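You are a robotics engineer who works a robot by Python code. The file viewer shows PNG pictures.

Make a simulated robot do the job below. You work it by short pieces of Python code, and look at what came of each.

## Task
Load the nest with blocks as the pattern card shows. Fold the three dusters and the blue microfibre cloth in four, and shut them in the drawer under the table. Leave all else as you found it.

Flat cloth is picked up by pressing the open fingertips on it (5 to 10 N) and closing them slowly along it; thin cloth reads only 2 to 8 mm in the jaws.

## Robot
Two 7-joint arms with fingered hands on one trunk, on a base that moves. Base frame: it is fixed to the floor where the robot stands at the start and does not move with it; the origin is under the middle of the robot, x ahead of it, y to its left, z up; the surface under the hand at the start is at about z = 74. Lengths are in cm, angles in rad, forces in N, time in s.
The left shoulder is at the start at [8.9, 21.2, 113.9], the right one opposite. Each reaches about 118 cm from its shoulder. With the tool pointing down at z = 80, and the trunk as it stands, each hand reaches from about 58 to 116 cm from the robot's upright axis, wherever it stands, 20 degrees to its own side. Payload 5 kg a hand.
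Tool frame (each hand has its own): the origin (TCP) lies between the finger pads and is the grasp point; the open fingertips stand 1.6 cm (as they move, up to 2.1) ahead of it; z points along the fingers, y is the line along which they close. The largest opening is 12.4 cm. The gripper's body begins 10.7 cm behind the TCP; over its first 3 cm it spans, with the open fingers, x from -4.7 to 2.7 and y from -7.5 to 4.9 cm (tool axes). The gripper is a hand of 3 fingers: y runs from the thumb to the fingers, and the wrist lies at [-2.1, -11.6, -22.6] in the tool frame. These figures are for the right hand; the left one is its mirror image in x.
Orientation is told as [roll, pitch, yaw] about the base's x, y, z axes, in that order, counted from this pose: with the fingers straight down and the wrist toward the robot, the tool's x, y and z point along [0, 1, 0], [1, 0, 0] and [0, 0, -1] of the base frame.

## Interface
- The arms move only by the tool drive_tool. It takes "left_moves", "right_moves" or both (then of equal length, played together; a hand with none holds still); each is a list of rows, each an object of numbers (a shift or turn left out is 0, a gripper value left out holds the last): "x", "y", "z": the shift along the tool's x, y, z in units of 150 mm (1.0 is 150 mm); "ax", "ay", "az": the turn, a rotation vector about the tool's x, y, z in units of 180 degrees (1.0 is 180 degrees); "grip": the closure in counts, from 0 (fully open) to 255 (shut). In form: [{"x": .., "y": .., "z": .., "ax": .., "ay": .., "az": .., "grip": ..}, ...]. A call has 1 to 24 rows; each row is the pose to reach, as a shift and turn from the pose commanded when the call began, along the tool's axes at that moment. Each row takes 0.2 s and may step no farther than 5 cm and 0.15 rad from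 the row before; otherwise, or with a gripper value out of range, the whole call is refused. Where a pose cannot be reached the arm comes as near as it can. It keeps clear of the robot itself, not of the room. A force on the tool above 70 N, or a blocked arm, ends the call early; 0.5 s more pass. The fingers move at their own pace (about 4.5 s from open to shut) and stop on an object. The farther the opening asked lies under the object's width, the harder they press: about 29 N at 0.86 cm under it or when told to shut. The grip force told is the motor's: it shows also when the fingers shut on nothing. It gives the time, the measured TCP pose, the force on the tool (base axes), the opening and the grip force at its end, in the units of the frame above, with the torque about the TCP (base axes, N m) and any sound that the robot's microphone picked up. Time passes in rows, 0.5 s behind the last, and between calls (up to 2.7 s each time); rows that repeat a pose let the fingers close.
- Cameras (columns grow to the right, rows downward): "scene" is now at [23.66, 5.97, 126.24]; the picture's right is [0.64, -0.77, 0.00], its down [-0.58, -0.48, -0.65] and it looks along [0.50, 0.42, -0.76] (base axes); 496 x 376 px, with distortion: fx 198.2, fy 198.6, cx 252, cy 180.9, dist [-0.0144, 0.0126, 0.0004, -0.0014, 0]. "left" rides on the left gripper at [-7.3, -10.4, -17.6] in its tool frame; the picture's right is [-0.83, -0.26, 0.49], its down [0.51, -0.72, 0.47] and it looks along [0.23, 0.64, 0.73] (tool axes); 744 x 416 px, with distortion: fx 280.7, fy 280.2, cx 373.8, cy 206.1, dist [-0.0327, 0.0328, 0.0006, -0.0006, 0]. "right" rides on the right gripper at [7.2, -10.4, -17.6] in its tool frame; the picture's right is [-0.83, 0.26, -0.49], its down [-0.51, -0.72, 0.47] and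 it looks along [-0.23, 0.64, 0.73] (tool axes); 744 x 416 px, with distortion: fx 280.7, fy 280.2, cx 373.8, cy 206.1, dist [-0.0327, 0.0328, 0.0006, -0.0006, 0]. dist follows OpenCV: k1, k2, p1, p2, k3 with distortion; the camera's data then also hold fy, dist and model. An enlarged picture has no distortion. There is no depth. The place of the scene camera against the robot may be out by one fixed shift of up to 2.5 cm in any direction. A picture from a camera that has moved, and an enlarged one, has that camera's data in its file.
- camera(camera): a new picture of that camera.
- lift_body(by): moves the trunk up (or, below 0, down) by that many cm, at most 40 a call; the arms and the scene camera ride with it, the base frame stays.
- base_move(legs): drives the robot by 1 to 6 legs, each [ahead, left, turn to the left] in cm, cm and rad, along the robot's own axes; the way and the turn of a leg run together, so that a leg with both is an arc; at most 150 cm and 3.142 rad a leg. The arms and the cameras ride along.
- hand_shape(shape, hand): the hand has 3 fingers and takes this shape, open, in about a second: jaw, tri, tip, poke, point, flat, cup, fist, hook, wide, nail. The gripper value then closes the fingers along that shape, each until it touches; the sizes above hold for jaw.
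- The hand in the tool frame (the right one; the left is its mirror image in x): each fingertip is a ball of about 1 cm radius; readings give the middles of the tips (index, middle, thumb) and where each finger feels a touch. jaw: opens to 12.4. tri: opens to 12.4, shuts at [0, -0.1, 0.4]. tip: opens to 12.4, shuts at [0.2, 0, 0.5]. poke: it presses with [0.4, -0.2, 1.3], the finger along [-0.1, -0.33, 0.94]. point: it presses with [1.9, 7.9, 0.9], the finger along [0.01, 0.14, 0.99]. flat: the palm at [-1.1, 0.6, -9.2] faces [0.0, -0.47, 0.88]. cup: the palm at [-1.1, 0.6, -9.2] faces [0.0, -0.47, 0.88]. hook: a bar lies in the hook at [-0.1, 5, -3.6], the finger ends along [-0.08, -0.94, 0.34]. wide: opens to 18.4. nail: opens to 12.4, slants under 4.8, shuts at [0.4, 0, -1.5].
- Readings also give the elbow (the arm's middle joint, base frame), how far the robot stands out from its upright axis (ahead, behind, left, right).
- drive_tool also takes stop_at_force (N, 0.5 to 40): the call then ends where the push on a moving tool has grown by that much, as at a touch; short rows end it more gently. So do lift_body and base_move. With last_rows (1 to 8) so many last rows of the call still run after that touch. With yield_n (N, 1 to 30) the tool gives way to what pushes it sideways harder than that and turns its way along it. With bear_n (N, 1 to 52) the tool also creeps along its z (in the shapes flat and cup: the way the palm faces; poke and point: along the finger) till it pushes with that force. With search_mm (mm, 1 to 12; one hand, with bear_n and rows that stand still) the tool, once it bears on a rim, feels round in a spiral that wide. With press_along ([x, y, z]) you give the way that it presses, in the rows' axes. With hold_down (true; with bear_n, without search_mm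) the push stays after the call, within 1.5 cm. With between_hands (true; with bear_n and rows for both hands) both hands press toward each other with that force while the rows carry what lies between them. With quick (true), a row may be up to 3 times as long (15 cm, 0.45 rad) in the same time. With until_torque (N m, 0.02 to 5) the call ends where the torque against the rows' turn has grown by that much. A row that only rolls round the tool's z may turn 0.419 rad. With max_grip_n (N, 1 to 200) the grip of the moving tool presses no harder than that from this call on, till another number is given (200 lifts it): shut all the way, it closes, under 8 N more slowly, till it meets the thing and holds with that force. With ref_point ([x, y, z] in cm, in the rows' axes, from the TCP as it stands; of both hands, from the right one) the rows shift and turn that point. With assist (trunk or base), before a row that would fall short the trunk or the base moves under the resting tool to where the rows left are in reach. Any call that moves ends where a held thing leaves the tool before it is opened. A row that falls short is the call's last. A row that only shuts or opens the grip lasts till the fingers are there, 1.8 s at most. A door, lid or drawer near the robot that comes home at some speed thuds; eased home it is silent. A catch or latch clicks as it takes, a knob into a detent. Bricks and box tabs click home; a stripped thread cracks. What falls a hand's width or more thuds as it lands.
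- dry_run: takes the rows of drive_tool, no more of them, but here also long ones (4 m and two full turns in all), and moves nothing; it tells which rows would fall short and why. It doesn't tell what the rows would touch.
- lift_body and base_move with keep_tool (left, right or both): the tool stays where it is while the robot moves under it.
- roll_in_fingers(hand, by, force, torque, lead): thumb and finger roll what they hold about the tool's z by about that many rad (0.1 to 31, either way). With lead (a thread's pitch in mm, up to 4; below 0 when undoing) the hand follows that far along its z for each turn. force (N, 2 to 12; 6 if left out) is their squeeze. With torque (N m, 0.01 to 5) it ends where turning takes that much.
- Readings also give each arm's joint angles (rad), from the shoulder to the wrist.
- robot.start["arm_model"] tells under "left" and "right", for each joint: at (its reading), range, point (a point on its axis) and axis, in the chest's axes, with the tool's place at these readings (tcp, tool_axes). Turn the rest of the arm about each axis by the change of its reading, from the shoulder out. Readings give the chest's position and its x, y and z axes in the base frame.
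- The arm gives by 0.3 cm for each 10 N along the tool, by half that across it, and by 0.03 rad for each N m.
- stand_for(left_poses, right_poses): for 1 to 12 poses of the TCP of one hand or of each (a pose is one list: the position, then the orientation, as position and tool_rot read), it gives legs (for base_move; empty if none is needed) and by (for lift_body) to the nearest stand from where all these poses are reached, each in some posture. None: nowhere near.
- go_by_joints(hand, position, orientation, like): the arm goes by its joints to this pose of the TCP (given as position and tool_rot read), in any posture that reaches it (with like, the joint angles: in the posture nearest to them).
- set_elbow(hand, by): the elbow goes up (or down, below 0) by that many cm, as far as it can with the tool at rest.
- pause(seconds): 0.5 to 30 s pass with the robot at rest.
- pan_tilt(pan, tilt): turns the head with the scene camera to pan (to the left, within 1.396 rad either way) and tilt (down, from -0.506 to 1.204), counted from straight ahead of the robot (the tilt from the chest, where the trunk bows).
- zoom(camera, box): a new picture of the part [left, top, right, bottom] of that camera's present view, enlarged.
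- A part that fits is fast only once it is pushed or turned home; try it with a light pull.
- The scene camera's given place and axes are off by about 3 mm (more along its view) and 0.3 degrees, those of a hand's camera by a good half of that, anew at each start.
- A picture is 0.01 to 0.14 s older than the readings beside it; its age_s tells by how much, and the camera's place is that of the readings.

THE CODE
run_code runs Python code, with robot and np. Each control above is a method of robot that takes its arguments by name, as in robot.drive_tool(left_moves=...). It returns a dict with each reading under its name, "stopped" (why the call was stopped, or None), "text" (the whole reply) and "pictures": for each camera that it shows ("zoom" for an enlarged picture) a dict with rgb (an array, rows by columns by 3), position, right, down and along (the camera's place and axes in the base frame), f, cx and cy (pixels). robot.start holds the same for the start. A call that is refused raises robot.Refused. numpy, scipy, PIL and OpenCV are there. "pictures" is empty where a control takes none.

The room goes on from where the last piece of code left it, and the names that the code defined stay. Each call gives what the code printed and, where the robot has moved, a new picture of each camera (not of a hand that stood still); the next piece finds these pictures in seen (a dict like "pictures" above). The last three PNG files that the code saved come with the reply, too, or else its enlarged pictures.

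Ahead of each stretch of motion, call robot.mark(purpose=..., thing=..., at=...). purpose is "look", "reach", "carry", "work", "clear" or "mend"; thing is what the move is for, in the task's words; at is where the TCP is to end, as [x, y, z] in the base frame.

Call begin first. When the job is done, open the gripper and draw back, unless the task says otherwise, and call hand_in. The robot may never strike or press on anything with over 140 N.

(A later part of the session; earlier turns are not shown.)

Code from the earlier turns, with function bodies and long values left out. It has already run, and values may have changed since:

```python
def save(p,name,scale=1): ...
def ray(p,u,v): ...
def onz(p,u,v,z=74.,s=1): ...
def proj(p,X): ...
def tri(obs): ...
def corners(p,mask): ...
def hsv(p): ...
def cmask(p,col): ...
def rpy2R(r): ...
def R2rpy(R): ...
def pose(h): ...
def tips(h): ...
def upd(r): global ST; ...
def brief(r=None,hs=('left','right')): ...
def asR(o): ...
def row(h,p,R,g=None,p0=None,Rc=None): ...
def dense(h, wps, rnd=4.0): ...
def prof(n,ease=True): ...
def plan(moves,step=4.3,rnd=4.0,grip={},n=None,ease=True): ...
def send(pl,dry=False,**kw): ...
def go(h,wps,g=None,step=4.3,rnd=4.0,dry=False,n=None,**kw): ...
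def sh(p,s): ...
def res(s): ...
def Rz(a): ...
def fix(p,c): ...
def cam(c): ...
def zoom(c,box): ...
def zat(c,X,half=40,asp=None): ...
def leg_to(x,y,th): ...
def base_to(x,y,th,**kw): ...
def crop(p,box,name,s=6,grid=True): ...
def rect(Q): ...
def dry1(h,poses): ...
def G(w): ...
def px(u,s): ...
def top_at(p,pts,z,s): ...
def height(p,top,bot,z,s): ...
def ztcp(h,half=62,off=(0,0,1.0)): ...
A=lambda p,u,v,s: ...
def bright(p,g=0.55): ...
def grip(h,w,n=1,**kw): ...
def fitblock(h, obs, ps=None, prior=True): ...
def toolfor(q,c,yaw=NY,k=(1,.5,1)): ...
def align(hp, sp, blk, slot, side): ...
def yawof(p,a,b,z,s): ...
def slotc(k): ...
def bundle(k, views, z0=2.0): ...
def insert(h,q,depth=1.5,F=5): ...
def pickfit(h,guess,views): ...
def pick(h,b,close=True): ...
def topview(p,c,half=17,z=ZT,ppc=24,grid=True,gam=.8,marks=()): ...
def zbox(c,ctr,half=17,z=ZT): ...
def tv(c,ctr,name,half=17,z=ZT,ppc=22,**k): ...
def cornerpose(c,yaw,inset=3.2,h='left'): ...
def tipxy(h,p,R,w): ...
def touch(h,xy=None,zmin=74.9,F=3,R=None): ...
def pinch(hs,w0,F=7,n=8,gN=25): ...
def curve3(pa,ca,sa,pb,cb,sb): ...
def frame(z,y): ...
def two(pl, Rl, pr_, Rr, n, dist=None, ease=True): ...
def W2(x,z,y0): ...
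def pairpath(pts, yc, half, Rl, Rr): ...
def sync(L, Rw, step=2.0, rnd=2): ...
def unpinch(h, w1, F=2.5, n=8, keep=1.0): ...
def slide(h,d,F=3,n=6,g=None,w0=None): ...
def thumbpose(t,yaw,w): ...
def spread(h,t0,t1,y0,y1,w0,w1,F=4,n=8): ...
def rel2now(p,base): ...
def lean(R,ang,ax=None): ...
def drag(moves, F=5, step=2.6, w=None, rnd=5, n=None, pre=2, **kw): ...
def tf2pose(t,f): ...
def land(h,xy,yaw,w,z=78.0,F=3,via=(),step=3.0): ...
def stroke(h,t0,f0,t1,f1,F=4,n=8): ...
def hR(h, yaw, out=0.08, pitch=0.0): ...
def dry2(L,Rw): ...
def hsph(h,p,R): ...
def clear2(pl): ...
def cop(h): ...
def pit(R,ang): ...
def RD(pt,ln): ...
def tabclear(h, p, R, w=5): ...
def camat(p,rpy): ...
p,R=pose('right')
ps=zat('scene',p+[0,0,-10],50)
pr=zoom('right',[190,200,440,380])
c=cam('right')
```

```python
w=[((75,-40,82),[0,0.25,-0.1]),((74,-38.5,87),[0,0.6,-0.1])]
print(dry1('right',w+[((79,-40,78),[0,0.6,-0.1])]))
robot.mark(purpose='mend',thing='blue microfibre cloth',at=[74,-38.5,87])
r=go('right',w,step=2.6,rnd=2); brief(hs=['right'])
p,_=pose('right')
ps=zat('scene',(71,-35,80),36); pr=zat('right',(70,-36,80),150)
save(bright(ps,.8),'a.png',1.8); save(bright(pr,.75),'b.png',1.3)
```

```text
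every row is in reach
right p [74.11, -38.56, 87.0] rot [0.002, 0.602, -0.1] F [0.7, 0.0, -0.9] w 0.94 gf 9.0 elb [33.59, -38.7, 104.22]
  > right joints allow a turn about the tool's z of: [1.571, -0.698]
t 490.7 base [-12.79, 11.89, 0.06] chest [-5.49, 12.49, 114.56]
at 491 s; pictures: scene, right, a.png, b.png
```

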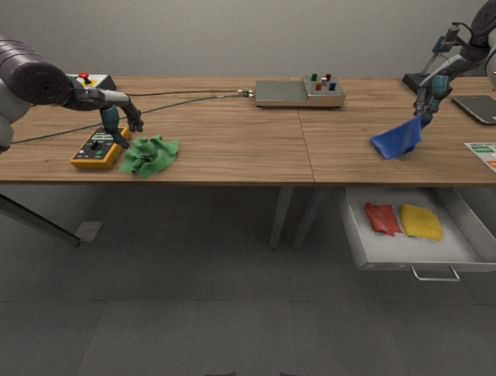

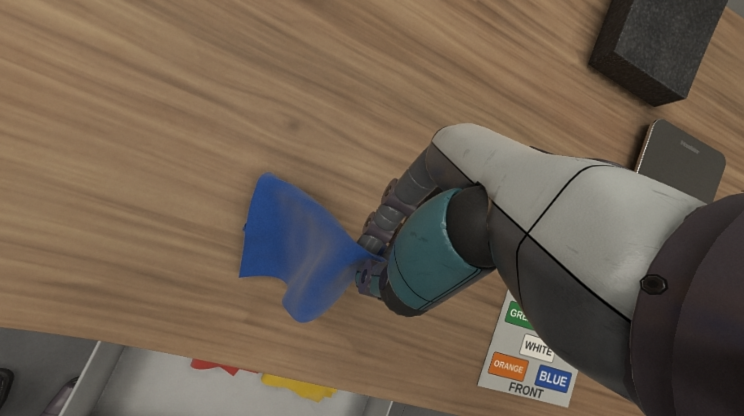

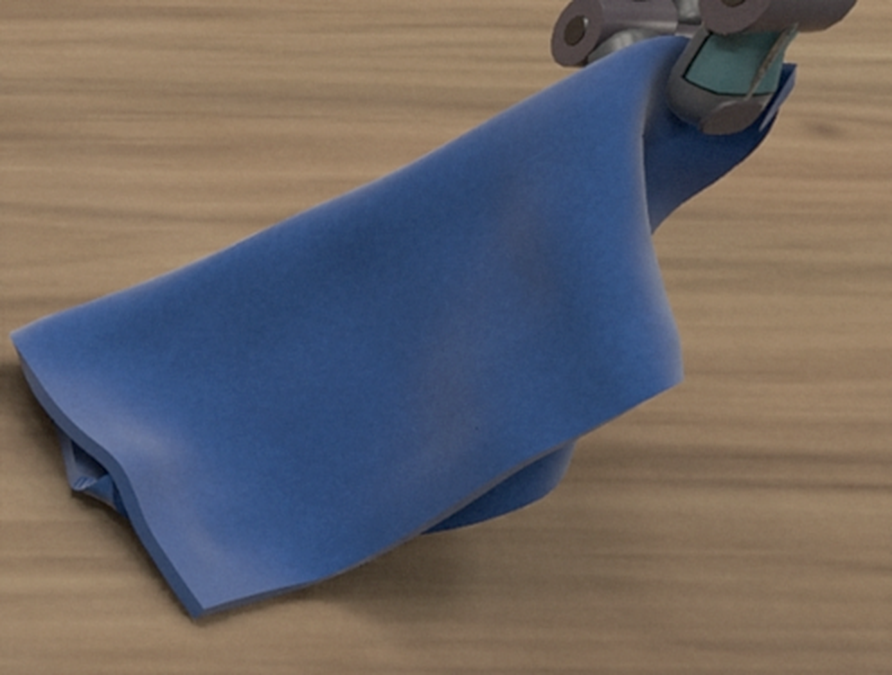

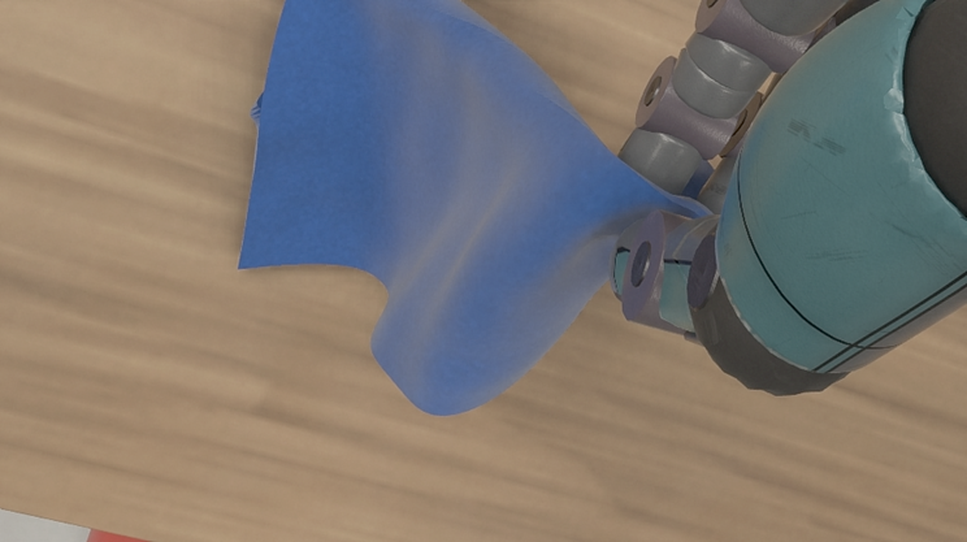

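```python
robot.mark(purpose='mend',thing='blue microfibre cloth',at=[70,-36,96])
r=go('right',[((72,-36,92),[0,0.3,-0.1]),((70,-36,96),[-0.3,0.1,0])],step=3,rnd=2); brief(hs=['right'])
p,_=pose('right')
ps=zat('scene',p+[0,0,-10],50); pr=zat('right',p+[0,0,-9],150)
save(bright(ps,.8),'a.png',1.8); save(bright(pr,.75),'b.png',1.3)
print(dry1('right',[((70,-33,91),[-0.5,0.1,0]),((71,-25,84),[-0.7,0.1,0]),((73,-15,78.5),[-0.9,0.1,0])]))
print(rpy2R([-0.9,.1,0]).round(2))
```

```text
right p [69.97, -35.95, 95.98] rot [-0.298, 0.105, -0.005] F [1.1, 0.4, -0.5] w 0.86 gf 8.7 elb [22.6, -48.3, 104.31]
  > right joints allow a turn about the tool's z of: [1.047, -2.618]
t 493.9 base [-12.79, 11.89, 0.06] chest [-5.52, 12.47, 114.63]
every row is in reach
[[-0.08  1.   -0.06]
 [ 0.62  0.   -0.78]
 [-0.78 -0.1  -0.62]]
at 496 s; pictures: scene, right, a.png, b.png
```

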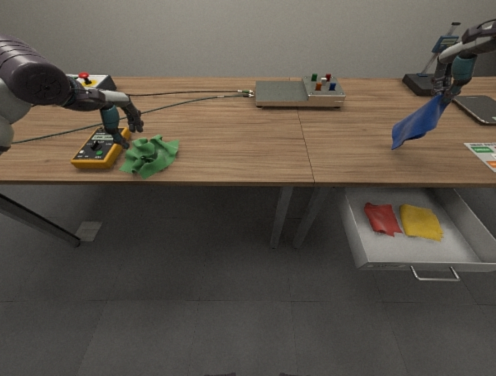

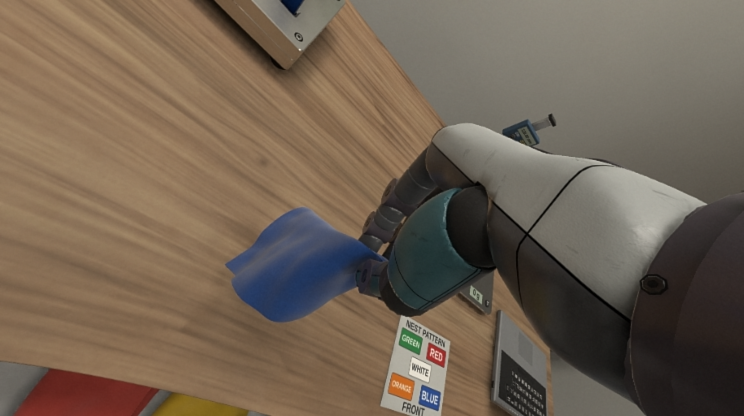

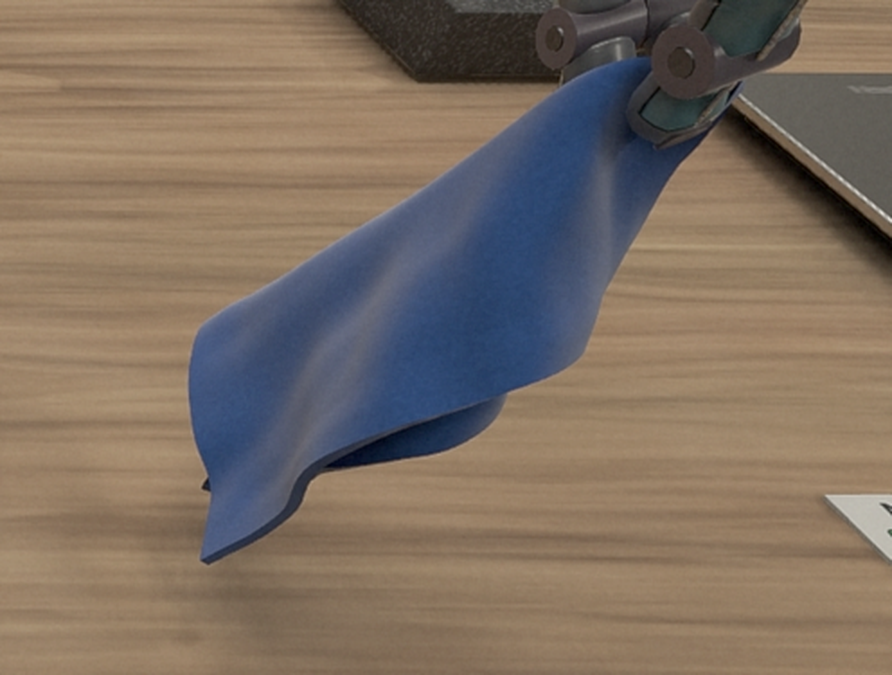

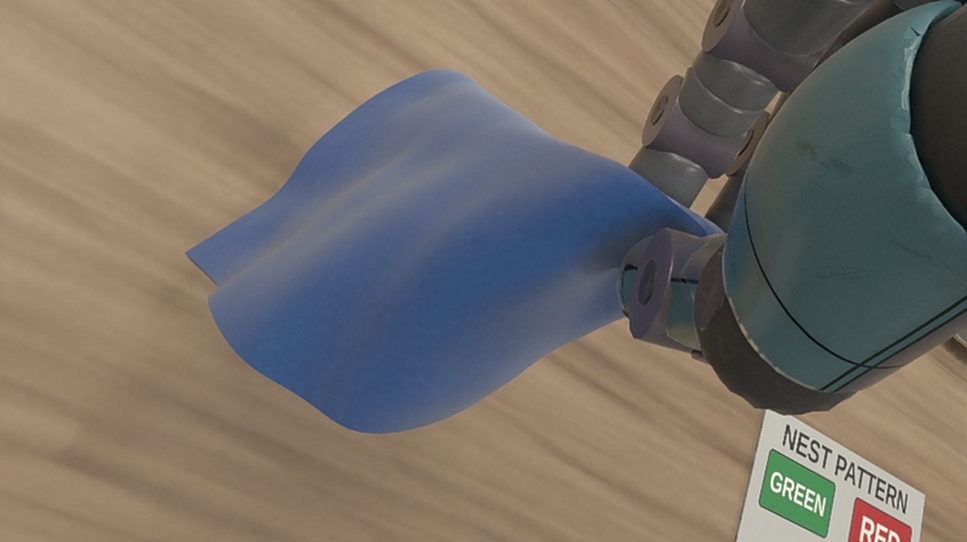

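```python
w=[((70,-33,92.5),[-0.4,0.1,0]),((70,-26.5,90),[-0.5,0.1,0]),((71,-18,85),[-0.65,0.1,0]),((72.5,-10,80.7),[-0.8,0.1,0]),((74,-3,78.3),[-0.9,0.1,0])]
print(dry1('right',w))
robot.mark(purpose='mend',thing='blue microfibre cloth',at=[74,-3,78.3])
r=go('right',w,step=2.4,rnd=2.5); brief(hs=['right'])
tv('scene',(71,-12),'a.png',half=16,ppc=22)
save(bright(zat('right',(71,-12,75),170),.75),'b.png',1.3)
```

```text
every row is in reach
right p [74.01, -3.04, 78.3] rot [-0.901, 0.091, 0.0] F [1.1, -0.4, -0.4] w 0.86 gf 9.0 elb [39.01, -23.41, 94.79]
  > right joints allow a turn about the tool's z of: [0.349, -2.269]
t 501.5 base [-12.79, 11.89, 0.06] chest [-5.53, 12.48, 114.59]
at 502 s; pictures: scene, right, a.png, b.png
```

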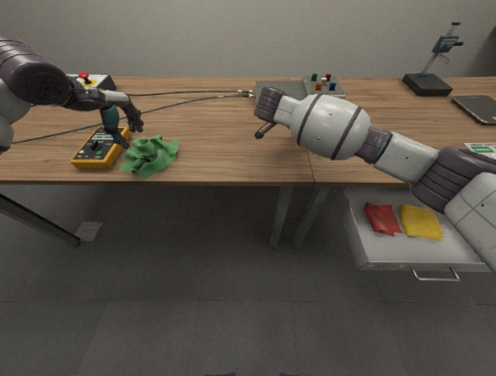

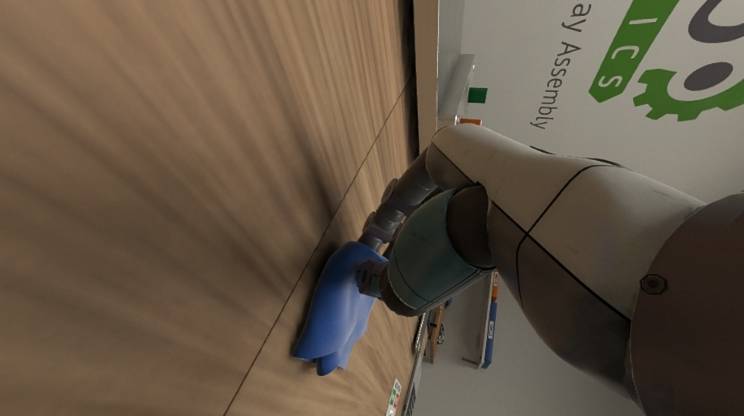

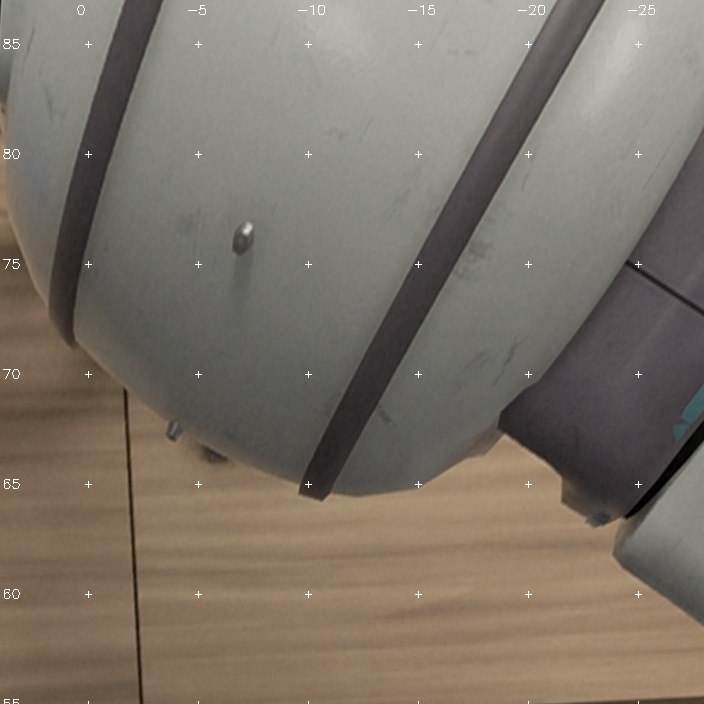

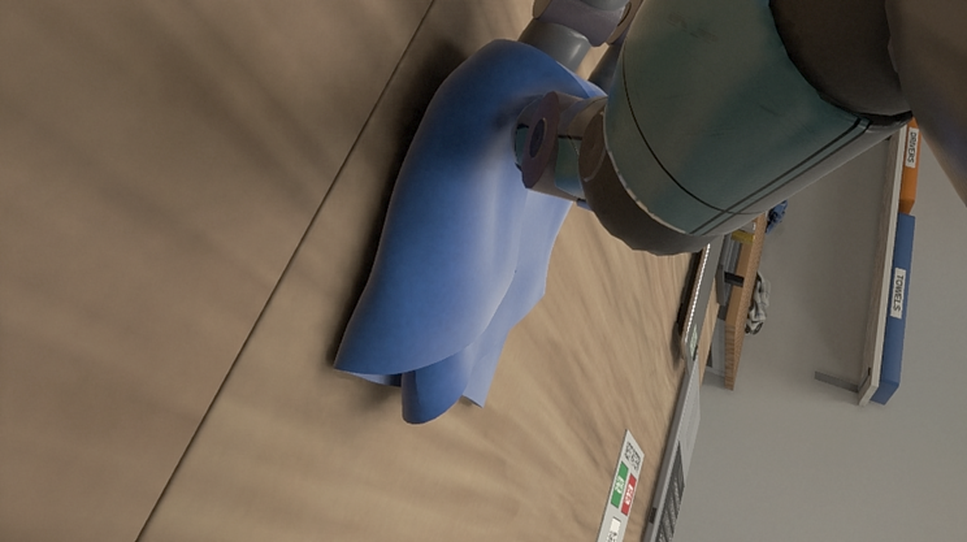

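```python
robot.mark(purpose='clear',thing='blue microfibre cloth',at=[68,-26,88])
p,R=pose('right')
rows=[(p+np.array([0,2.5*s,-0.3*s]),R,G(1+5*s)) for s in np.linspace(0,1,9)[1:]]
r=send({'right':rows})
r=go('right',[((74,2,84),[-0.6,0,0]),((71,-10,88),[-0.15,0,0.2]),((68,-26,88),[0,0,0.5])],step=4,rnd=4); brief(hs=['right'])
tv('scene',(73,-10),'a.png',half=14,ppc=26)
tv('right',(73,-10),'b.png',half=14,ppc=26)
```

```text
right p [68.05, -25.95, 88.18] rot [0.0, 0.0, 0.498] F [1.0, -0.1, 0.0] w 5.97 gf 0.0 elb [19.1, -48.69, 98.81]
  > right joints allow a turn about the tool's z of: [2.967, -2.793]
t 506.8 base [-12.79, 11.89, 0.06] chest [-5.52, 12.44, 114.52]
at 507 s; pictures: scene, right, a.png, b.png
```

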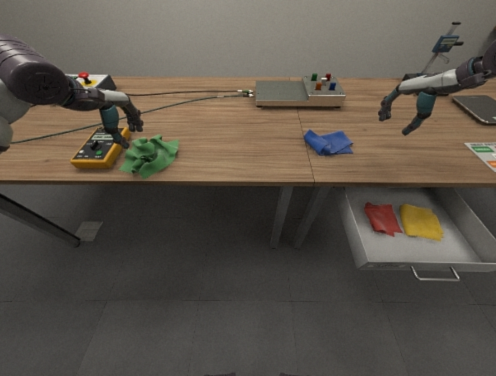

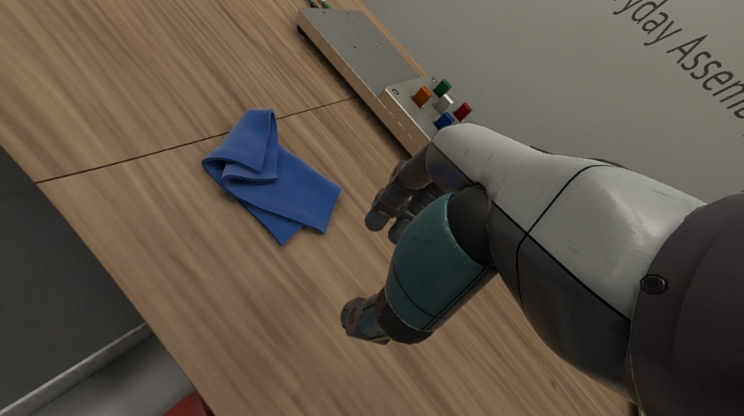

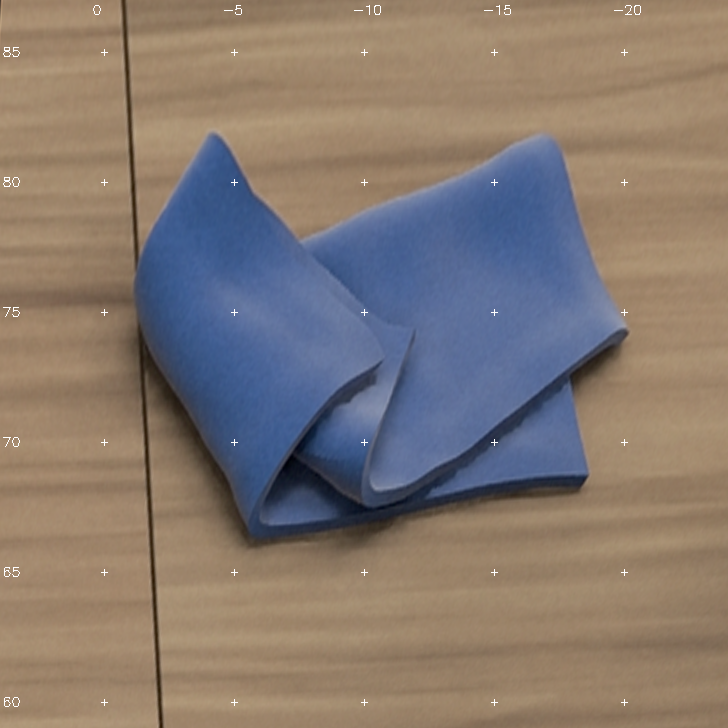

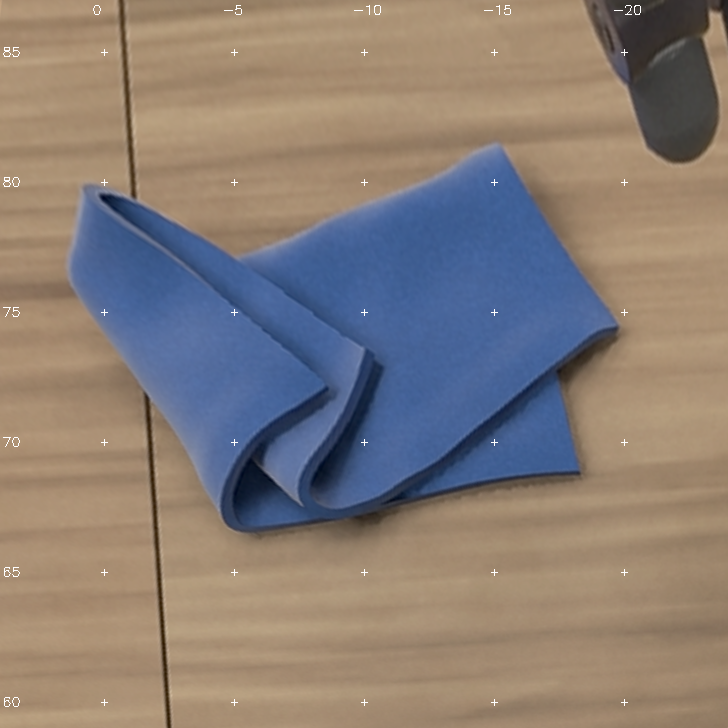

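```python
print(dry1('right',[((75,-16,81),[0,0,0.6]),((76.2,-13.5,76.2),[0,-0.03,0.6]),((59,-9.8,76.2),[0,-0.03,-0.3]),((54,-9,82),[0,-0.4,0]),((46,-7,76.5),[0,-1.15,0.05]),((52,-7,74.2),[0,-1.15,0.05]),((54,0,90),[0,-0.8,0.05]),((60,8,106),[0,-0.3,0.1])]))
robot.mark(purpose='mend',thing='blue microfibre cloth',at=[59,-9.8,76.2])
r=go('right',[((75,-16,82),[0,-0.03,0.6]),((76.2,-13.6,78.6),[0,-0.03,0.6])],g=G(2.6),step=2.2,rnd=2)
r=touch('right',F=3,zmin=75.3); brief(hs=['right']); print(tips('right'))
r=drag({'right':[((62,-10.4),-0.2)]},F=5,step=2.2,rnd=0); brief(hs=['right'])
tv('scene',(61,-7),'a.png',half=14,ppc=26)
tv('right',(61,-7),'b.png',half=14,ppc=26)
```

```text
every row is in reach
STOPPED: stopped in row 5 (right hand): the force on the tool changed by as much as was asked; the commanded pose now lies on the row's line, as far along as the tool got
right p [76.14, -13.62, 76.44] rot [-0.001, -0.021, 0.6] F [0.9, -0.3, 1.1] w 2.69 gf 0.0 elb [27.1, -39.29, 91.7]
  > right joints allow a turn about the tool's z of: [1.92, -2.618]
  > stopped in row 5 (right hand): the force on the tool changed by as much as was asked; the commanded pose now lies on the row's line, as far along as the tool got
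t 511.2 base [-12.79, 11.89, 0.06] chest [-5.54, 12.46, 114.55]
[[ 77.501 -11.732  76.025]
 [ 78.784 -13.641  75.967]
 [ 74.081 -15.029  76.158]]
right p [62.11, -10.36, 76.19] rot [0.003, -0.028, -0.197] F [3.0, -0.1, 7.0] w 2.57 gf 0.0 elb [20.3, -41.2, 86.81]
  > right joints allow a turn about the tool's z of: [0.698, -4.014]
t 514.9 base [-12.79, 11.89, 0.06] chest [-5.57, 12.47, 114.55]
at 515 s; pictures: scene, right, a.png, b.png
```

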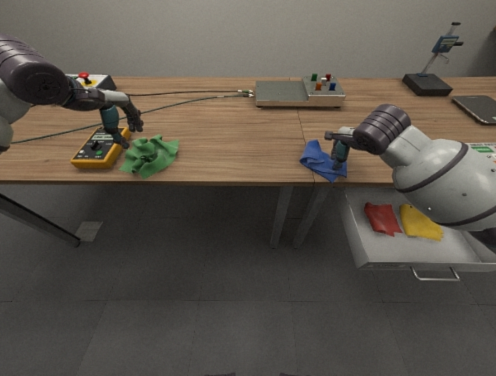

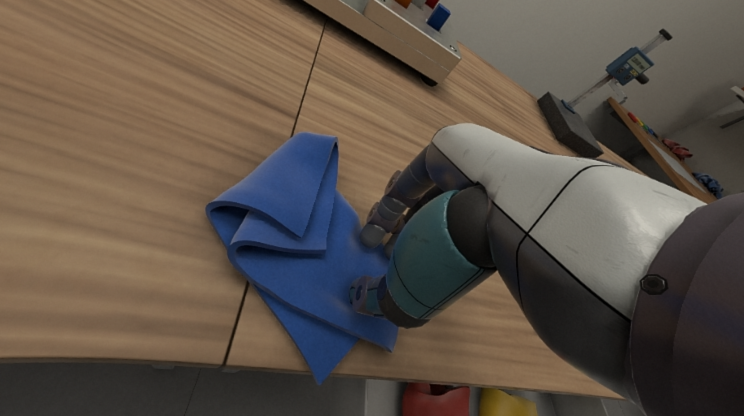

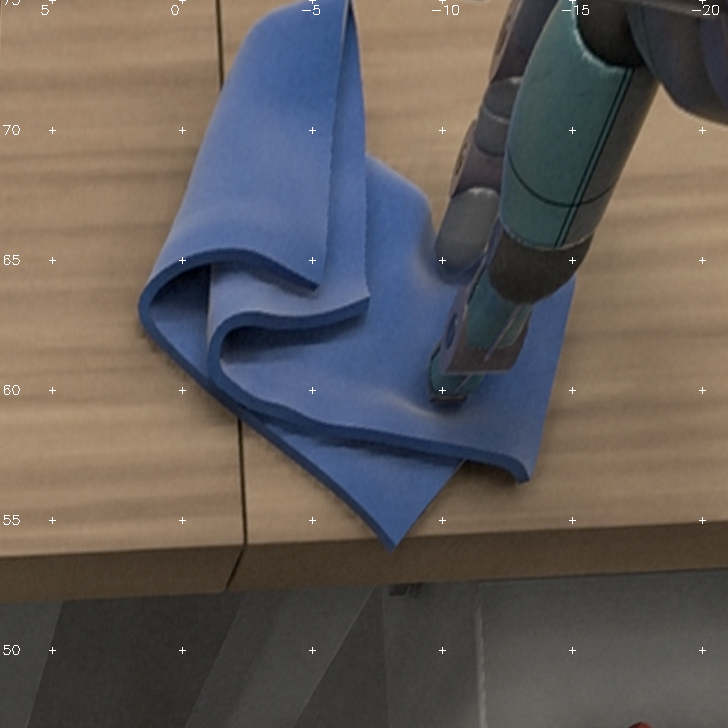

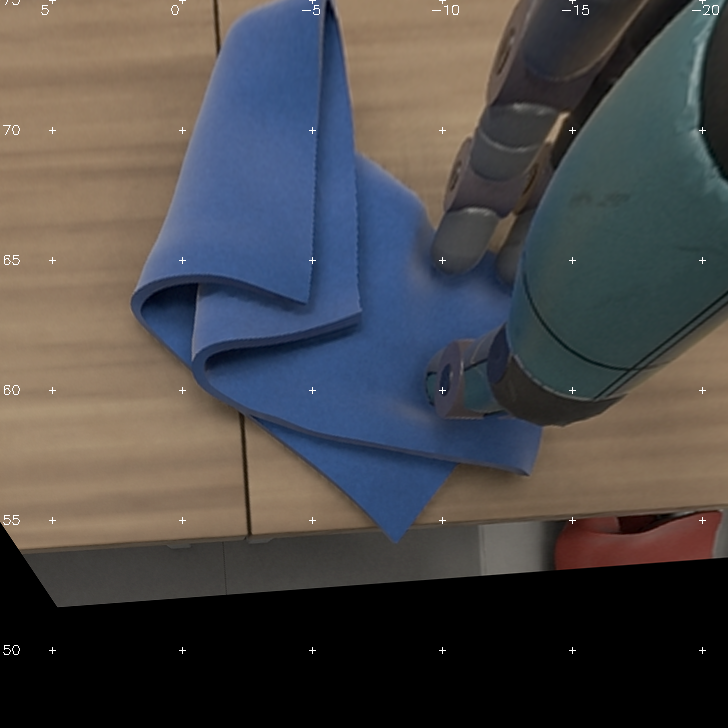

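```python
p,R=pose('right')
robot.mark(purpose='mend',thing='blue microfibre cloth',at=[47.5,-8.2,76])
r=drag({'right':[((p[0]-3.7,p[1]),None)]},F=5,n=4,rnd=0,pre=1)
p,R=pose('right'); Re=rpy2R([0,-1.2,0.05])
pl=plan({'right':[(p+[-0.5,0,3.5],None),((52,-9,81),[0,-0.45,-0.05]),((46.5,-8.5,77.2),Re),((47.8,-8.4,75.6),Re)]},4.0,2.5)
pl['right']=[(a,b,None if i<1 else G(4.2)) for i,(a,b,c) in enumerate(pl['right'])]
r=send(pl); brief(hs=['right']); print(tips('right'))
ps=zat('scene',(53,-8,74),24); pr=zat('right',(52,-8,74),110)
save(bright(ps,.8),'a.png',1.8); save(bright(pr,.75),'b.png',1.3)
```

```text
right p [47.8, -8.38, 75.35] rot [-0.004, -1.201, 0.049] F [1.3, -0.3, -0.4] w 4.02 gf 0.0 elb [-2.6, -46.29, 83.78]
  > right joints allow a turn about the tool's z of: [2.618, -1.396]
t 519.8 base [-12.79, 11.89, 0.06] chest [-5.51, 12.47, 114.53]
[[49.373 -7.504 78.038]
 [49.393 -9.795 78.02 ]
 [47.05  -8.529 72.211]]
at 520 s; pictures: scene, right, a.png, b.png
```

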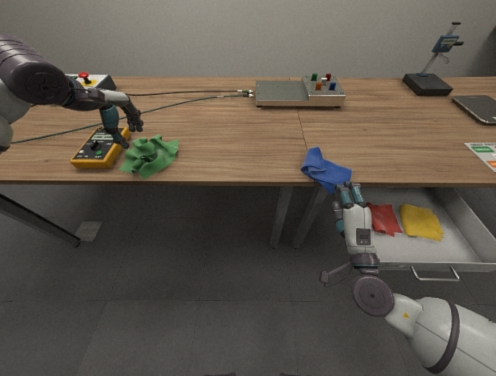

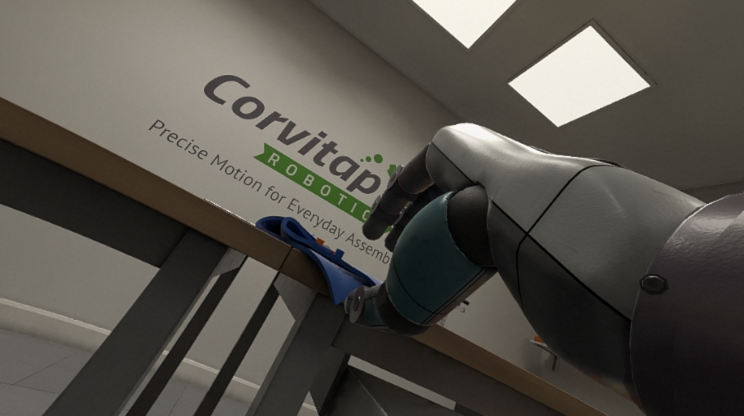

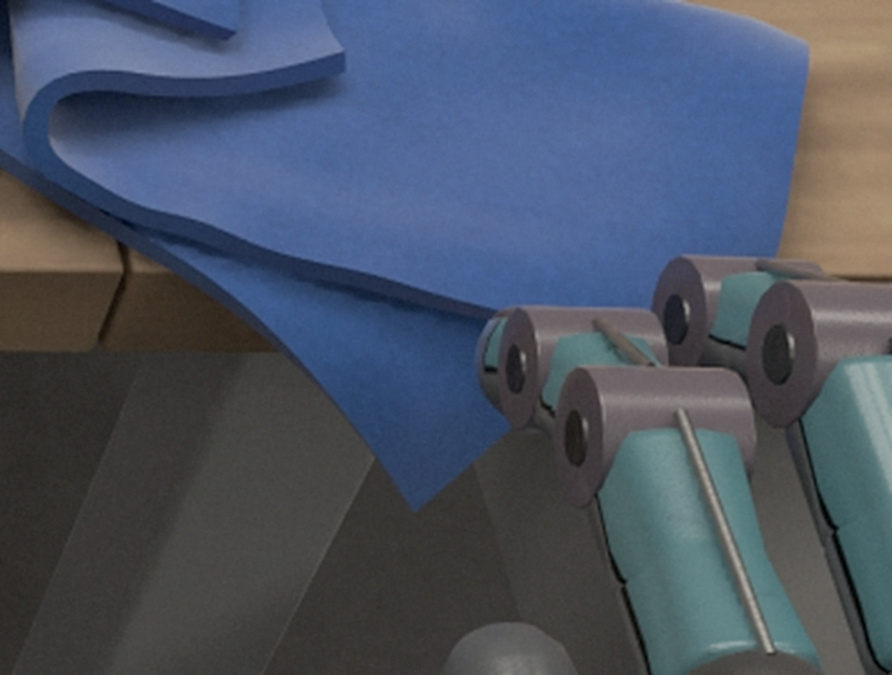

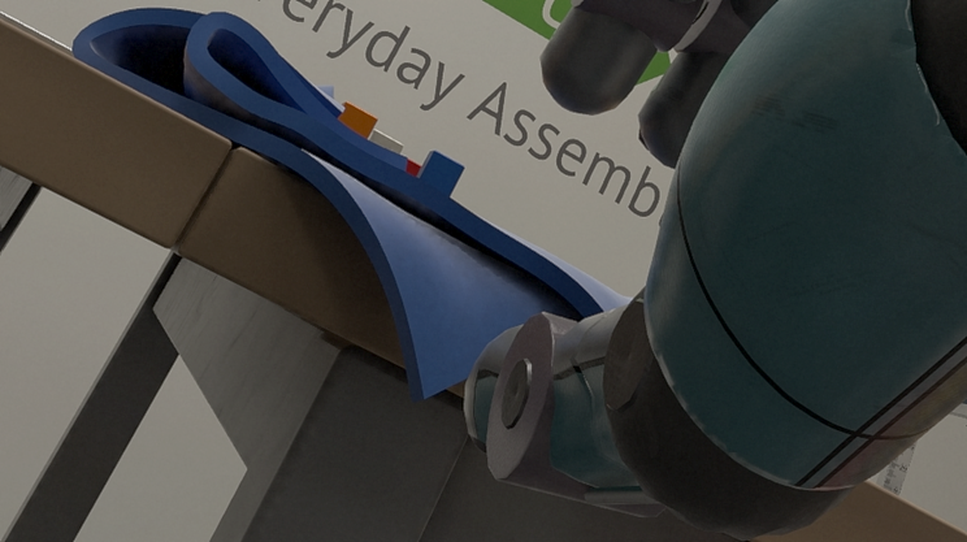

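```python
X,e=tri([(ps,px(416,1.8),px(512,1.8)),(pr,px(420,1.3),px(400,1.3))]); print(X,e)
print('top edge',onz(ps,px(440,1.8),px(305,1.8),74.6), 'table edge',onz(ps,px(200,1.8),px(272,1.8),74.2))
Re2=rpy2R([0,-1.45,0.05])
print(dry1('right',[((48.5,-8,73),Re2),((52.2,-8.0,72.9),Re2),((52.2,-8.0,73.6),Re2)]))
print((np.array([52.2,-8,72.9])+np.array([[-2.1,-11.6,-22.6],[0,-7.5,-10.7],[0,-3.2,.4],[0,3.2,.5],[7.2,-10.4,-17.6]])@Re2.T).round(1))
```

```text
[51.117 -7.816 71.321] [0.04904335635898086, 0.049043356358986906]
top edge [53.247 -7.674 74.6  ] table edge [54.072 -3.741 74.2  ]
every row is in reach
[[ 28.5 -11.3  64.1]
 [ 40.7  -8.6  66.7]
 [ 52.2  -8.   69.7]
 [ 53.1  -8.   76. ]
 [ 33.1  -1.7  64.7]]
at 520 s; pictures: scene
```

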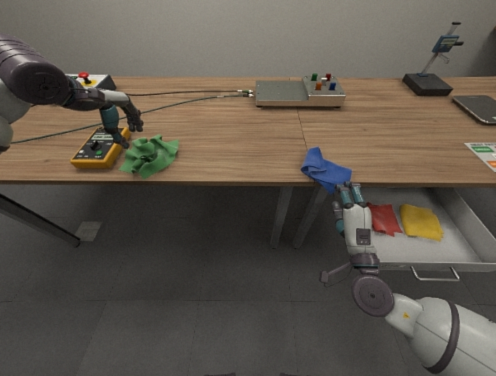

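```python
robot.mark(purpose='mend',thing='blue microfibre cloth',at=[51.7,-7.9,74.5])
r=go('right',[((49.2,-8.0,73.6),Re),((53.2,-7.85,73.5),Re)],g=G(5.5),step=1.3,rnd=1,stop_at_force=4); brief(hs=['right']); print(tips('right'))
p,R=pose('right'); rows=[]
for s in np.linspace(0,1,9)[1:]:
    rows.append((p+(np.array([51.7,-7.85,74.5])-p)*s,Re,G(5.5-4.3*s)))
rows+=[(rows[-1][0],Re,255)]*3
r=send({'right':rows},max_grip_n=12); brief(hs=['right']); print(tips('right'))
ps=zat('scene',(53,-8,74),24); pr=zat('right',(52,-8,74),110)
save(bright(ps,.8),'a.png',1.8); save(bright(pr,.75),'b.png',1.3)
```

```text
right p [53.17, -7.92, 73.5] rot [-0.002, -1.199, 0.056] F [1.1, -0.1, -0.4] w 5.15 gf 0.1 elb [0.2, -44.19, 81.4]
  > right joints allow a turn about the tool's z of: [3.491, -1.571]
t 522.7 base [-12.79, 11.89, 0.06] chest [-5.51, 12.46, 114.52]
[[54.963 -6.969 76.71 ]
 [55.062 -9.277 76.754]
 [52.243 -7.943 69.858]]
right p [51.75, -7.83, 74.5] rot [0.0, -1.199, 0.047] F [1.2, 0.0, -0.1] w 1.21 gf 12.0 elb [-0.6, -44.59, 81.8]
  > left_mean force: [0.09, -0.04, 0.15]
  > right_mean force: [1.26, -0.02, -0.06]
  > right joints allow a turn about the tool's z of: [3.491, -1.571]
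t 525.5 base [-12.79, 11.89, 0.06] chest [-5.51, 12.46, 114.52]
[[52.58  -6.93  75.523]
 [52.542 -9.254 75.613]
 [51.504 -7.721 73.607]]
at 525 s; pictures: scene, right, a.png, b.png
```

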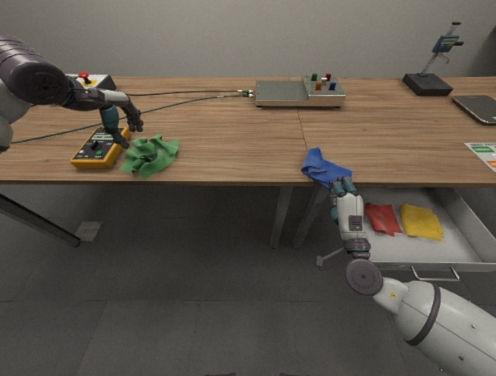

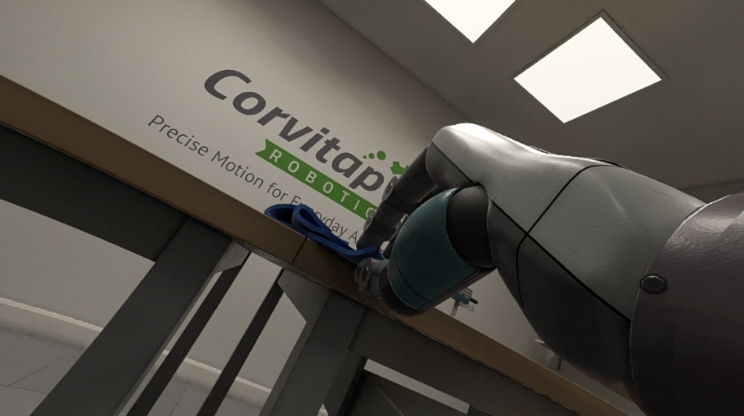

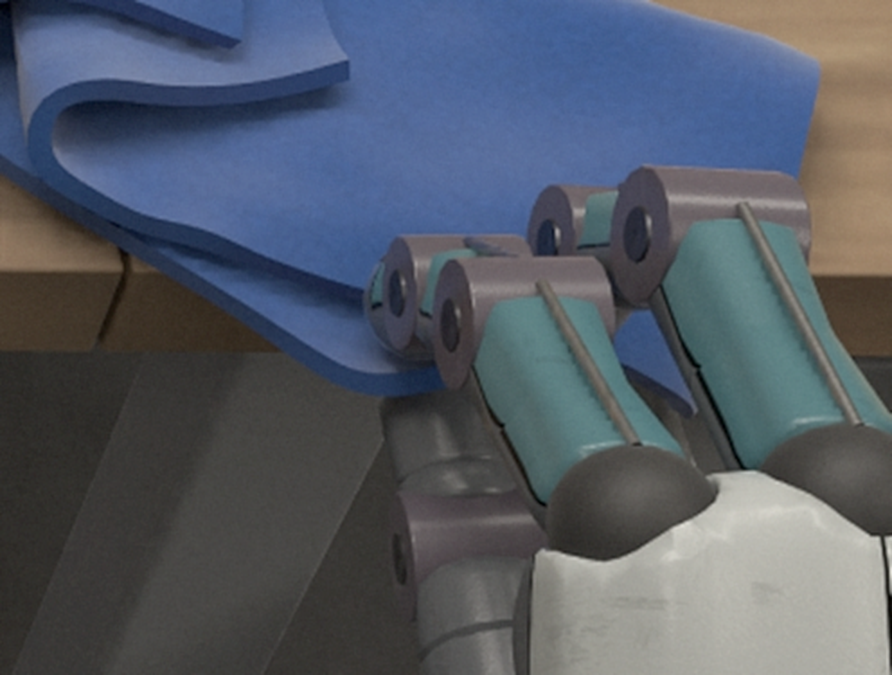

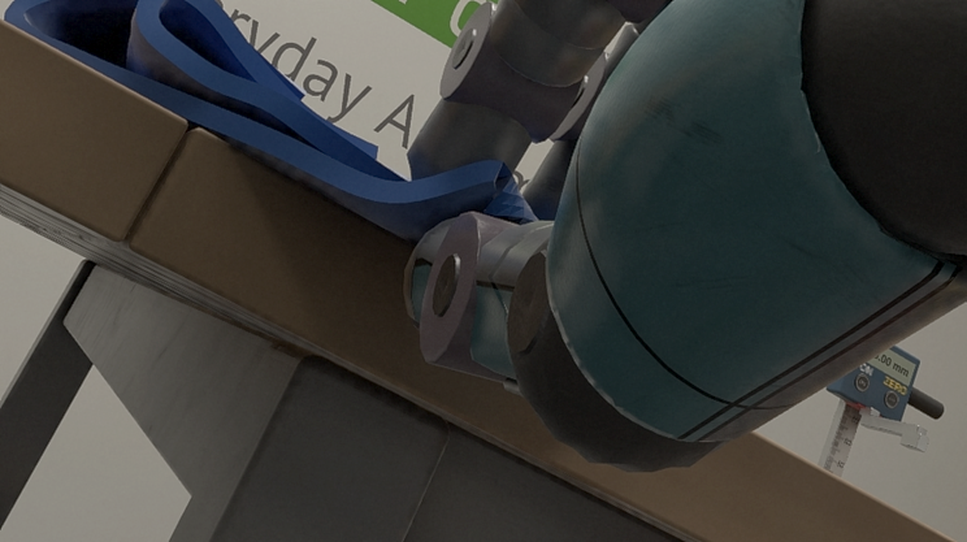

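```python
robot.mark(purpose='mend',thing='blue microfibre cloth',at=[66,6,105])
Rw=[((53.5,-7.5,79),Re),((60,-4,91),[0,-0.75,0.05]),((66,6,105),[0,-0.25,0.1])]; L=[((58,47,89),None),((58,32,93),[0,-0.3,-0.3])]
print(dry2([L[0],L[0],(L[1][0],L[1][1])] if False else [((58,47,89),[0,0,0]),((58,40,91),[0,0,0]),L[1]],Rw))
pl=plan({'right':Rw,'left':L},2.6,3); print(clear2(pl).min())
r=send(pl); brief()
p,_=pose('right')
ps=zat('scene',p+[0,0,-13],75); pL=cam('left')
save(bright(ps,.8),'a.png',1.8); save(bright(pL,.8),'b.png',1.4)
```

```text
every row is in reach
17.9
left p [57.97, 31.97, 93.03] rot [-0.003, -0.298, -0.295] F [0.1, 0.0, 0.2] w 5.46 gf 0.2 elb [16.88, 71.91, 94.48]
right p [65.95, 5.97, 104.99] rot [0.002, -0.248, 0.099] F [1.0, 0.0, -0.3] w 0.51 gf 12.0 elb [36.7, -30.0, 96.3]
  > left joints allow a turn about the tool's z of: [3.84, -1.047]
  > right joints allow a turn about the tool's z of: [1.92, -4.014]
t 529.2 base [-12.79, 11.89, 0.06] chest [-5.52, 12.45, 114.53]
at 530 s; pictures: scene, right, left, a.png, b.png
```

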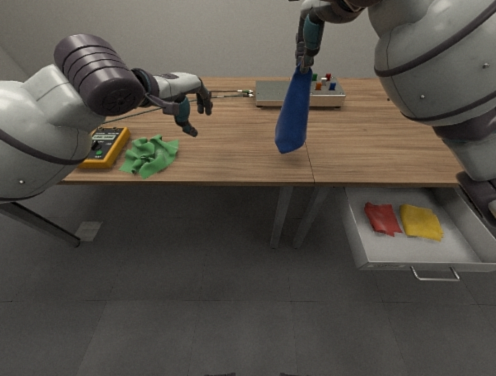

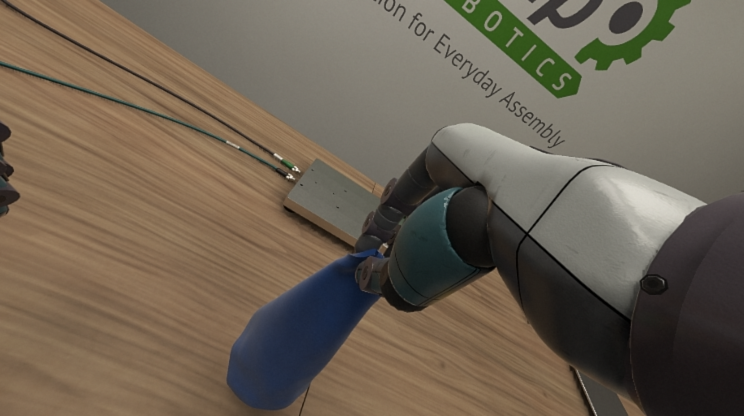

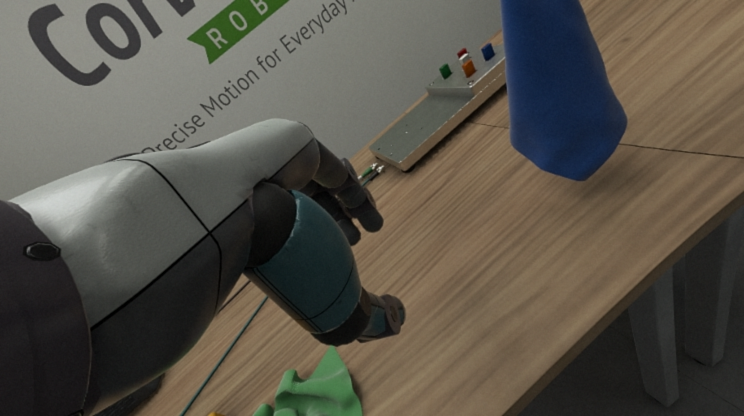

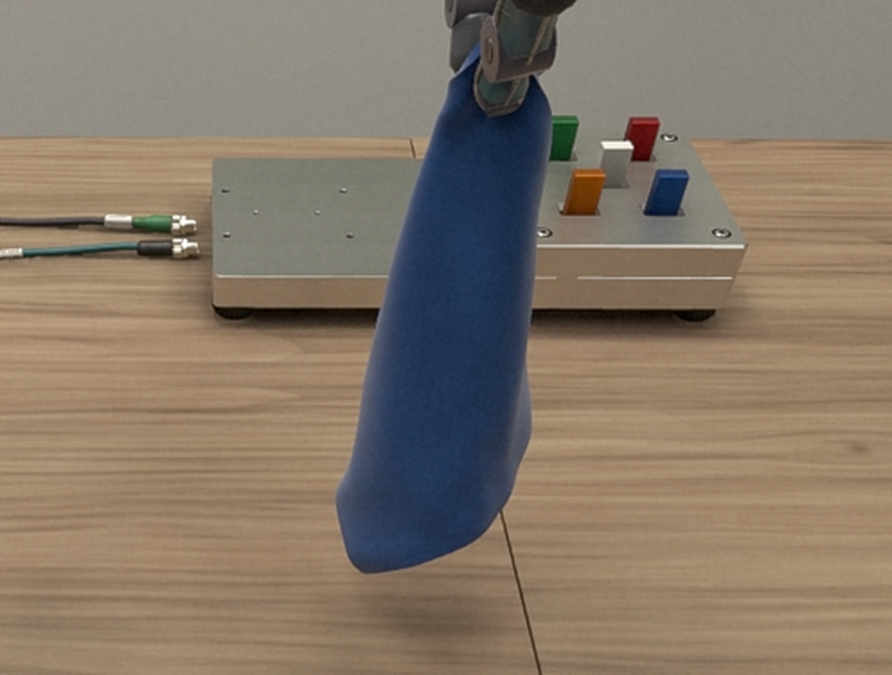

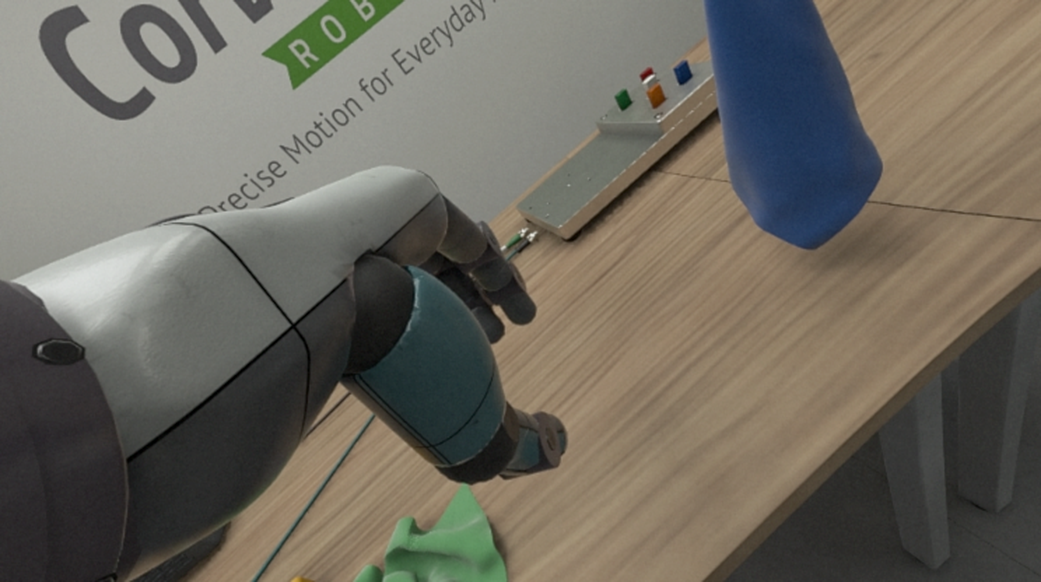

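```python
robot.mark(purpose='mend',thing='blue microfibre cloth',at=[66,8,105])
print(dry1('right',[((66,7,105),[0,-0.1,0.9]),((66,8,105),[0,0,1.7])]))
r=go('right',[((66,7,105),[0,-0.1,0.9]),((66,8,105),[0,0,1.7])],step=4,rnd=0); brief(hs=['right'])
p,_=pose('right')
ps=zat('scene',p+[0,0,-13],70); pL=zat('left',p+[0,0,-19],130)
save(bright(ps,.7),'a.png',1.8); save(bright(pL,.7),'b.png',1.4)
```

```text
every row is in reach
right p [66.06, 8.1, 104.95] rot [0.0, -0.002, 1.702] F [0.6, 0.0, -0.3] w 0.39 gf 12.2 elb [40.89, -25.29, 102.2]
  > right joints allow a turn about the tool's z of: [4.014, -2.094]
t 533.6 base [-12.79, 11.89, 0.06] chest [-5.52, 12.44, 114.56]
at 534 s; pictures: scene, right, a.png, b.png
```

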